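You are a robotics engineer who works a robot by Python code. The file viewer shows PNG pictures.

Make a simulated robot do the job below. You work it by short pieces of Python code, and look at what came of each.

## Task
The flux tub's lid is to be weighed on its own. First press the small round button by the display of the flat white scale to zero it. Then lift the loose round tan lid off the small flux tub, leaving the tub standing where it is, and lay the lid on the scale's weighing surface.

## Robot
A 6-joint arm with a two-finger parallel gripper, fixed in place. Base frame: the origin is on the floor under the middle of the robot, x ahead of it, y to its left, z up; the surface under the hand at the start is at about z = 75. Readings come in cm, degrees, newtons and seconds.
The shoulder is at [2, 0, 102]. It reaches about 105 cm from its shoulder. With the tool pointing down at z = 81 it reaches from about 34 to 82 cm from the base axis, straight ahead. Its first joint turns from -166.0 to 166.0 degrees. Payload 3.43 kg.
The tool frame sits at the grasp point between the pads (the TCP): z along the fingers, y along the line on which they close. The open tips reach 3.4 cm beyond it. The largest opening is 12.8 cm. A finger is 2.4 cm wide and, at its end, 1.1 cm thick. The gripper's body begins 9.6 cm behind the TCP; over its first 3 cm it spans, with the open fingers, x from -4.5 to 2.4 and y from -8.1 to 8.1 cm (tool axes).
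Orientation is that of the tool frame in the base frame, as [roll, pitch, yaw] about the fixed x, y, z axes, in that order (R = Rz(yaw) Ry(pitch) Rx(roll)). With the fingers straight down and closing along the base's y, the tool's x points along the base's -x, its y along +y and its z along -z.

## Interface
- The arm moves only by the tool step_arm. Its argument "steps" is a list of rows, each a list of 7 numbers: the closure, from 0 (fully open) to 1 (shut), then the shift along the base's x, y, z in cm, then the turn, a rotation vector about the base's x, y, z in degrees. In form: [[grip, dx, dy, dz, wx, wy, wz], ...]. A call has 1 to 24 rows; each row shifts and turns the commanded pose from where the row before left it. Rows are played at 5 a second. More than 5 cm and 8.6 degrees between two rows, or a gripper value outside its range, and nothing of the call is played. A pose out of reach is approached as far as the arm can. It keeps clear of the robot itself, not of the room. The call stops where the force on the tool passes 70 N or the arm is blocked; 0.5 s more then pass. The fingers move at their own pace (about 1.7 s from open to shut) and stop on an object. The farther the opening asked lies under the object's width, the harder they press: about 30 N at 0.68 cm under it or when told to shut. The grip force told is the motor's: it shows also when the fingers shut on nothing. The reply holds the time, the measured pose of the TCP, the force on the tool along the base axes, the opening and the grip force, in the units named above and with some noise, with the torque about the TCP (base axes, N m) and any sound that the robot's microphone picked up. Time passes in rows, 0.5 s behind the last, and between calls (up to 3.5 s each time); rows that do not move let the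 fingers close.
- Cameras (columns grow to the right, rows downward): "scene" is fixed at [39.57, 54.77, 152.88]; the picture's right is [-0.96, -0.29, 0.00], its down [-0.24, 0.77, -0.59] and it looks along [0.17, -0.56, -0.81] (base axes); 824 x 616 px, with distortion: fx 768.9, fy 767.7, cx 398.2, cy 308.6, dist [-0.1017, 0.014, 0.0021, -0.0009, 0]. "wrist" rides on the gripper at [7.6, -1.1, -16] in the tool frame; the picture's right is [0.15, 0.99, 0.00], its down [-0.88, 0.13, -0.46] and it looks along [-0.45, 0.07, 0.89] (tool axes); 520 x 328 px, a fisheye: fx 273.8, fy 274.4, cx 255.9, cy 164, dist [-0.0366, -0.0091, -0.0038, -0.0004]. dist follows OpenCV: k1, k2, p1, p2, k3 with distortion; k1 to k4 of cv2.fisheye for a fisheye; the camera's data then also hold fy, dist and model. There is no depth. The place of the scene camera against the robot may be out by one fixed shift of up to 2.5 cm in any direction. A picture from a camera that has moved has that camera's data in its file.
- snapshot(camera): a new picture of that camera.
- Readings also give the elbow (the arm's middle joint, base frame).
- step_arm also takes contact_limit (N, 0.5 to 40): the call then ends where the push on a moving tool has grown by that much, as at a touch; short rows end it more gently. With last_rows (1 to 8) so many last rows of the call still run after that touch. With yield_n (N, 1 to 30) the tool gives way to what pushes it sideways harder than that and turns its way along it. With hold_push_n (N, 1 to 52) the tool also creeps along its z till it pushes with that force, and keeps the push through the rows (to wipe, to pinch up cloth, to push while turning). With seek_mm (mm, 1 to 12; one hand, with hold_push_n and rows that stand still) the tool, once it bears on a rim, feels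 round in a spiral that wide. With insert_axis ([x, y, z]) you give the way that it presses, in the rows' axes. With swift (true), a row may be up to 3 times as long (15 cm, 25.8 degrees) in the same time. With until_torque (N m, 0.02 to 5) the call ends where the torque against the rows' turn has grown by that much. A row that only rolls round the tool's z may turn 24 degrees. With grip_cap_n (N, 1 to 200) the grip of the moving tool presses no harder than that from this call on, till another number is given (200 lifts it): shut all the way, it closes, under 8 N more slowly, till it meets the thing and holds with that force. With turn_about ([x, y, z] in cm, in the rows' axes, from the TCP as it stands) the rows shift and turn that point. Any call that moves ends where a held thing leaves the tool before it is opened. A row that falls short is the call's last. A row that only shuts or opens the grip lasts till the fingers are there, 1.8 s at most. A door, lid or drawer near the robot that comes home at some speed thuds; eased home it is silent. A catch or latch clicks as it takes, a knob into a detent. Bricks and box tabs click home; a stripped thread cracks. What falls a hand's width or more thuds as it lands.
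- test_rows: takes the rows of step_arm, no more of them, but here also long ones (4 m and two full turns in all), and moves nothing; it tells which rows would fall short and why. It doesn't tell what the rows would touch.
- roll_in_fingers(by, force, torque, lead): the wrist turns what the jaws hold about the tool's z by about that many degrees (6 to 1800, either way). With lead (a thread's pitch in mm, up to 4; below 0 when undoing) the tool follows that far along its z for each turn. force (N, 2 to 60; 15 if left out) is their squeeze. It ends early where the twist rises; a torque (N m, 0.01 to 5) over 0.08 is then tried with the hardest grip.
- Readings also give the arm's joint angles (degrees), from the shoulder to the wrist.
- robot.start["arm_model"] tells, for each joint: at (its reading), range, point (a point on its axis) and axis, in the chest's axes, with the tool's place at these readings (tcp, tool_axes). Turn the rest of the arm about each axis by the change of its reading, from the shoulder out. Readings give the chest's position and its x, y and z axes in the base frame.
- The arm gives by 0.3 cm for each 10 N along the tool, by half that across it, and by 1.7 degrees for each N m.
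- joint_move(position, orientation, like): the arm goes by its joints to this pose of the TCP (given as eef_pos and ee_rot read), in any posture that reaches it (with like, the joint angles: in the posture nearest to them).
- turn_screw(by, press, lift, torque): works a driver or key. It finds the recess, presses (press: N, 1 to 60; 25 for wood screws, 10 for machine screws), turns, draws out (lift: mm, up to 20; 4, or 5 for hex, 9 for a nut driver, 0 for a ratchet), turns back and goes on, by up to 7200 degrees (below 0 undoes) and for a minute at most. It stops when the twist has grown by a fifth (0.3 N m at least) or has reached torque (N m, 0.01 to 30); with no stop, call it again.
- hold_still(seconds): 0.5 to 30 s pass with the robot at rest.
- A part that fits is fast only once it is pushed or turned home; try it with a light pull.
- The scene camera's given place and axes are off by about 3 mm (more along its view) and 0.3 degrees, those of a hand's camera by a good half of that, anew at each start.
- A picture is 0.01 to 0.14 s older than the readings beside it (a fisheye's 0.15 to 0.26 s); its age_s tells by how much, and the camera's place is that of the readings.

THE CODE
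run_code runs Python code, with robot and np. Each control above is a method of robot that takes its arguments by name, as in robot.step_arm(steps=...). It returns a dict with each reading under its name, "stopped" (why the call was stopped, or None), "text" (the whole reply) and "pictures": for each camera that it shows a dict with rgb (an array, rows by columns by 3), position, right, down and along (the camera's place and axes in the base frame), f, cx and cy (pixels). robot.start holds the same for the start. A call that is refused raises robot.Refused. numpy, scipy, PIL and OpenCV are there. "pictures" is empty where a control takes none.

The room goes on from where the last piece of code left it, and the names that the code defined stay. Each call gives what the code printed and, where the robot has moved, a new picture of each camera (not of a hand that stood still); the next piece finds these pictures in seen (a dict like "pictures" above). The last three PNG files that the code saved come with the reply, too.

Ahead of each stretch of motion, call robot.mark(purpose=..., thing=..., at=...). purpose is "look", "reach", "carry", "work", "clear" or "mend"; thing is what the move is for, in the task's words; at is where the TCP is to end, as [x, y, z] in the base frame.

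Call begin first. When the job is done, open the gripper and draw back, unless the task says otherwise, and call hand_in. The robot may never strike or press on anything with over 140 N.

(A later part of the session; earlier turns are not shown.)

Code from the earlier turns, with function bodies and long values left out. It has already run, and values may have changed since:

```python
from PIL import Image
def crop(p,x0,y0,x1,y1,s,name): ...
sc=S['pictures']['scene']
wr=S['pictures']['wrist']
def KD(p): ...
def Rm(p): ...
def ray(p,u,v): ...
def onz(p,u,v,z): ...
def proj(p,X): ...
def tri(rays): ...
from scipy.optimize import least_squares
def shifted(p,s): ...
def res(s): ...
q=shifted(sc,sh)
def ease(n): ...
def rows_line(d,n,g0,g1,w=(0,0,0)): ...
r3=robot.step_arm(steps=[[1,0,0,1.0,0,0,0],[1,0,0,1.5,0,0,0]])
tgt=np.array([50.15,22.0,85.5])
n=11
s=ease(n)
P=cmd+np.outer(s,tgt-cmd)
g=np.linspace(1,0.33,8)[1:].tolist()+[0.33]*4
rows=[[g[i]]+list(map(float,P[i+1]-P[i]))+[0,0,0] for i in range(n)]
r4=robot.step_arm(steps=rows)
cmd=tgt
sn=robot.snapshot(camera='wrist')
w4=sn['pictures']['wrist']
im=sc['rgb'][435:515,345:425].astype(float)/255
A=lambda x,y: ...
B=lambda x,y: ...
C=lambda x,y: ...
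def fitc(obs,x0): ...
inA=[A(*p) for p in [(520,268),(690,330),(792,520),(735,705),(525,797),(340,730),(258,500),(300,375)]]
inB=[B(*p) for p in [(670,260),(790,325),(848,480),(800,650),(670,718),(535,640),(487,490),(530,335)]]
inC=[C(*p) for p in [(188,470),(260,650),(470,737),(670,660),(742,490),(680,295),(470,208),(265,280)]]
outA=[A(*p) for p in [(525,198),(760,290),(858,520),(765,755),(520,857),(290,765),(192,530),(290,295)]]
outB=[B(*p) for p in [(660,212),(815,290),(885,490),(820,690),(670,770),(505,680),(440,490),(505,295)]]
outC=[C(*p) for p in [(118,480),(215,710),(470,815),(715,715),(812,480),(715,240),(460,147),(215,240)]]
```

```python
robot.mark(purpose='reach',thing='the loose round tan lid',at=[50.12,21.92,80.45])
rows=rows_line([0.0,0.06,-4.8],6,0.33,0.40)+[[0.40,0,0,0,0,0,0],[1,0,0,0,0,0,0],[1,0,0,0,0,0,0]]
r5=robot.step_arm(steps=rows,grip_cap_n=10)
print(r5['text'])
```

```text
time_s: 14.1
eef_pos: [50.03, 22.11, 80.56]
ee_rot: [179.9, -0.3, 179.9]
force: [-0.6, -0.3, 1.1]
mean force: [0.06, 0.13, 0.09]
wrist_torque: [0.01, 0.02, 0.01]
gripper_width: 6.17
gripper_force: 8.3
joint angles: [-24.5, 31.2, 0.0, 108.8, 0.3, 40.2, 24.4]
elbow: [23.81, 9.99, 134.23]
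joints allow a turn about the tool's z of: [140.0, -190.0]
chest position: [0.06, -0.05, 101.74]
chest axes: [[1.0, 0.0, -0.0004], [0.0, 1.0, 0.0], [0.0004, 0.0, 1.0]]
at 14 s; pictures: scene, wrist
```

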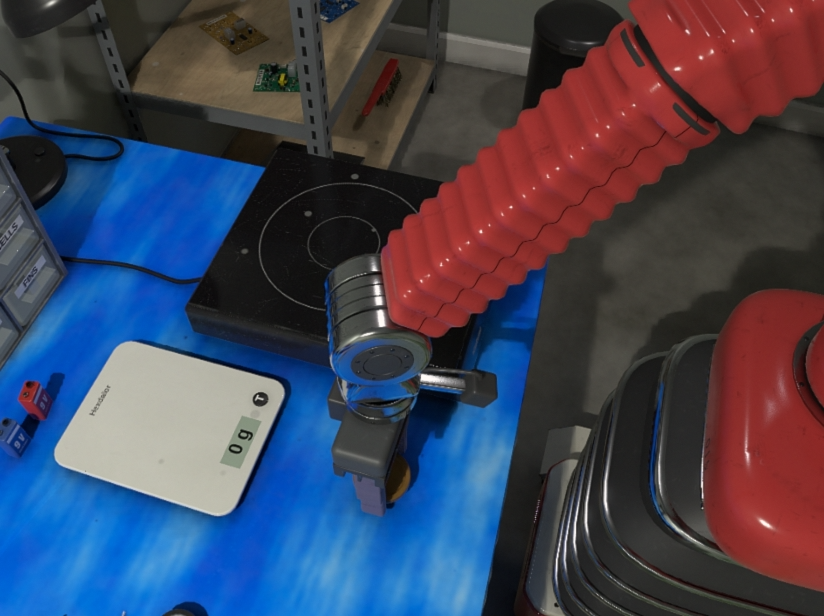

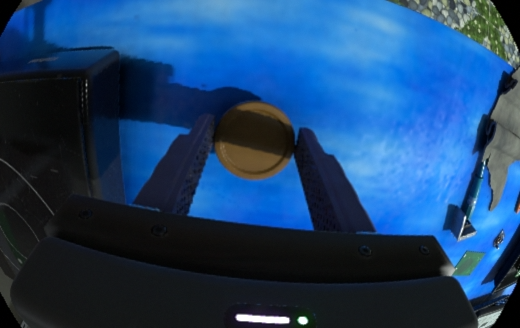

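```python
w5=seen['wrist']
print([onz(q,*uv,76.6) for uv in [(125,338),(290,381),(230,520),(50,460)]])
print(robot.test_rows(steps=[[1,0,0,5,0,0,0],[1,25.5,0.6,0,0,0,0],[1,0,0,-6,0,0,0]])['text'])
robot.mark(purpose='carry',thing='the loose round tan lid',at=[75.6,22.6,80.1])
r6=robot.step_arm(steps=[[1,0,0,d,0,0,0] for d in (0.4,0.8,1.3,1.5,1.0)])
print(r6['text'])
```

```text
[array([85.58, 14.05, 76.6 ]), array([64.08, 13.72, 76.6 ]), array([63.89, 31.18, 76.6 ]), array([85.78, 31.05, 76.6 ])]
every row is in reach
time_s: 15.5
eef_pos: [50.2, 22.09, 85.62]
ee_rot: [179.9, -0.2, 179.9]
force: [0.3, 0.0, -0.4]
wrist_torque: [0.03, 0.02, 0.04]
gripper_width: 6.17
gripper_force: 8.6
joint angles: [-24.5, 26.3, 0.0, 107.7, 0.3, 46.1, 24.4]
elbow: [21.43, 8.8, 135.72]
joints allow a turn about the tool's z of: [140.0, -190.0]
chest position: [0.06, -0.05, 101.74]
chest axes: [[1.0, 0.0, -0.0003], [0.0, 1.0, 0.0], [0.0003, 0.0, 1.0]]
at 16 s; pictures: scene, wrist
```

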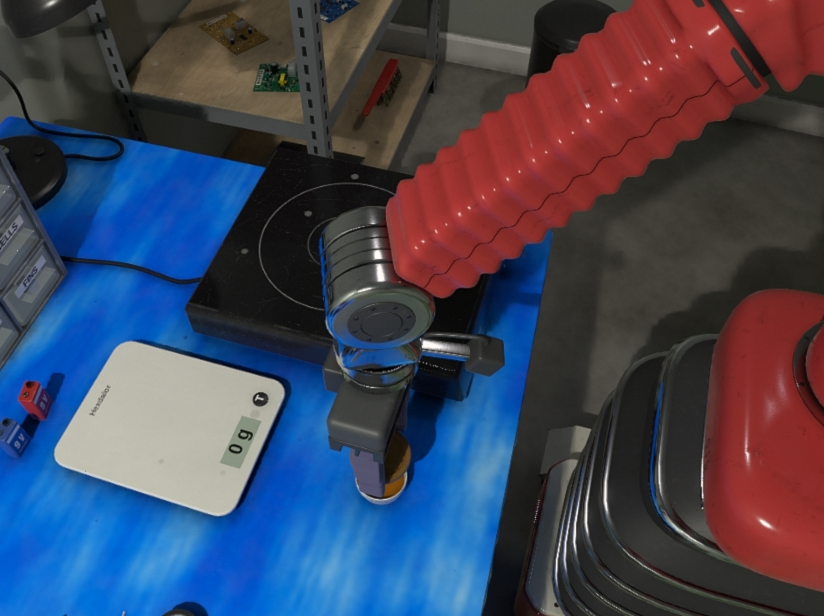

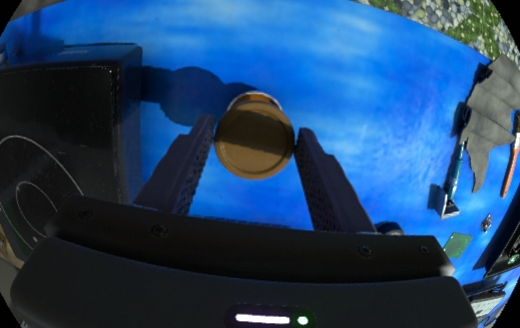

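```python
cur=np.array([50.15,22.07,85.58]); tgt=np.array([75.6,22.6,81.4])
n=13; s=ease(n); t=np.linspace(0,1,n+1)
P=cur+np.outer(s,tgt-cur)
u=np.clip((t-0.45)/0.55,0,1); P[:,2]=cur[2]+(tgt[2]-cur[2])*u*u*(3-2*u)+0.6*np.sin(np.pi*t)
r7=robot.step_arm(steps=[[1]+list(map(float,P[i+1]-P[i]))+[0,0,0] for i in range(n)])
print(r7['text'])
if r7['stopped'] is None and r7['gripper_width']>5.8:
    r8=robot.step_arm(steps=[[1,0,0,-0.35,0,0,0],[1,0,0,-0.25,0,0,0]]+[[1,0,0,-0.12,0,0,0]]*11,contact_limit=2)
    print(r8['text'])
```

```text
time_s: 18.5
eef_pos: [75.59, 22.5, 81.25]
ee_rot: [-179.8, 0.2, 180.0]
force: [-0.2, 0.7, 0.3]
wrist_torque: [-0.01, 0.0, 0.01]
gripper_width: 6.17
gripper_force: 9.1
joint angles: [-17.1, 64.1, 0.0, 44.8, -0.3, 71.1, 17.2]
elbow: [38.06, 10.94, 115.83]
joints allow a turn about the tool's z of: [150.0, -190.0]
chest position: [0.08, -0.05, 101.74]
chest axes: [[1.0, 0.0, -0.0006], [0.0, 1.0, 0.0], [0.0006, 0.0, 1.0]]
time_s: 20.6
eef_pos: [75.64, 22.64, 80.33]
ee_rot: [-179.8, 0.2, 180.0]
force: [-0.6, 0.0, 0.6]
wrist_torque: [0.03, -0.01, 0.0]
gripper_width: 6.17
gripper_force: 8.4
joint angles: [-17.1, 65.0, 0.0, 44.6, -0.2, 70.3, 17.2]
elbow: [38.4, 11.06, 114.94]
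joints allow a turn about the tool's z of: [150.0, -190.0]
chest position: [0.07, -0.05, 101.74]
chest axes: [[1.0, 0.0, -0.0005], [0.0, 1.0, 0.0], [0.0005, 0.0, 1.0]]
stopped in row 8: the force on the tool changed by as much as was asked; the commanded pose now lies on the row's line, as far along as the tool got
at 21 s; pictures: scene, wrist
```

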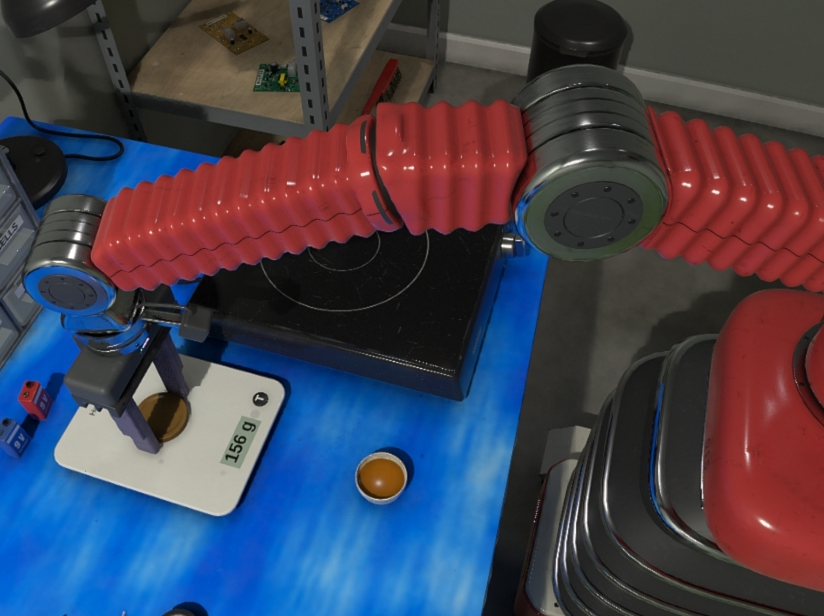

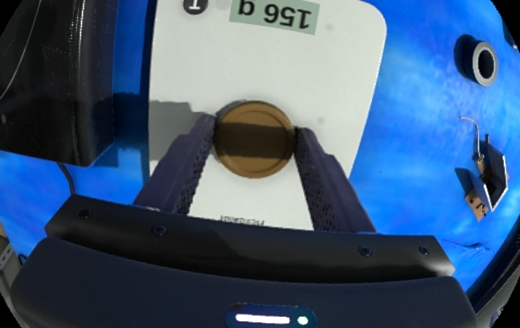

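```python
robot.mark(purpose='clear',thing='the loose round tan lid',at=[71.6,20.6,94.3])
rows=[[0.38,0,0,0,0,0,0],[0.38,0,0,0.5,0,0,0],[0.36,0,0,1.5,0,0,0],[0.3,-0.3,-0.15,2.5,0,0,0],[0.22,-0.8,-0.4,3,0,0,0],[0.14,-1.1,-0.55,3,0,0,0],[0.06,-1.1,-0.55,2.3,0,0,0],[0.0,-0.7,-0.35,1.2,0,0,0]]
r9=robot.step_arm(steps=rows)
print(r9['text'])
```

```text
time_s: 23.1
eef_pos: [71.57, 20.39, 94.37]
ee_rot: [-179.9, 0.3, 179.8]
force: [-0.5, 0.1, 0.0]
wrist_torque: [-0.01, 0.0, 0.0]
gripper_width: 12.75
gripper_force: 0.1
joint angles: [-16.4, 48.2, 0.0, 56.0, -0.2, 75.4, 16.5]
elbow: [32.68, 9.1, 125.48]
joints allow a turn about the tool's z of: [150.0, -180.0]
chest position: [0.07, -0.05, 101.74]
chest axes: [[1.0, 0.0, -0.0005], [0.0, 1.0, 0.0], [0.0005, 0.0, 1.0]]
at 23 s; pictures: scene, wrist
```

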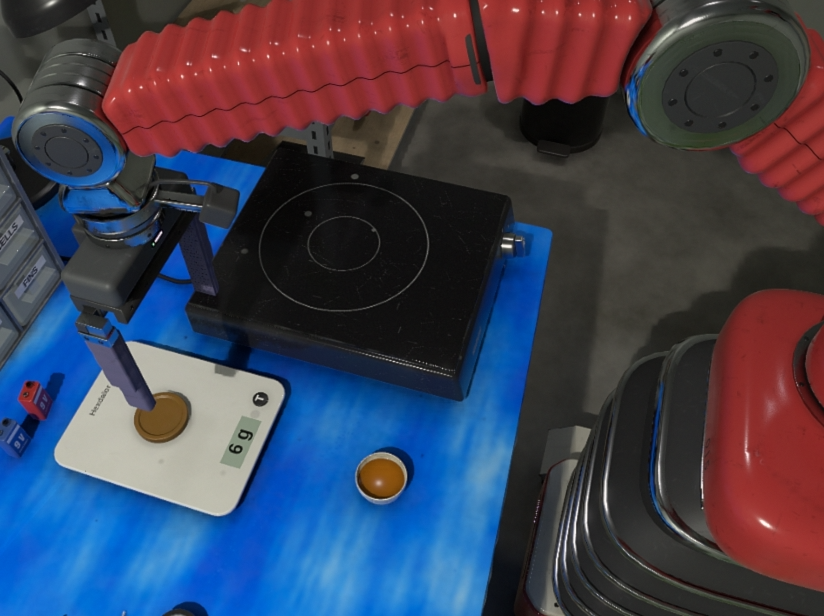

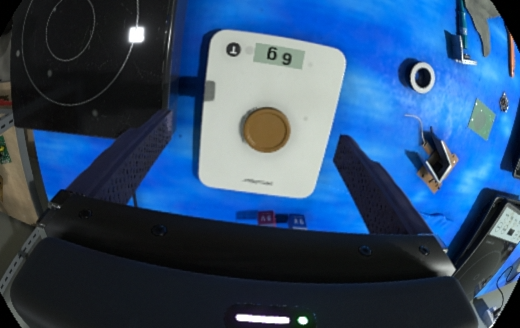

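Request:
hand_in()

```text
Handed in.
```

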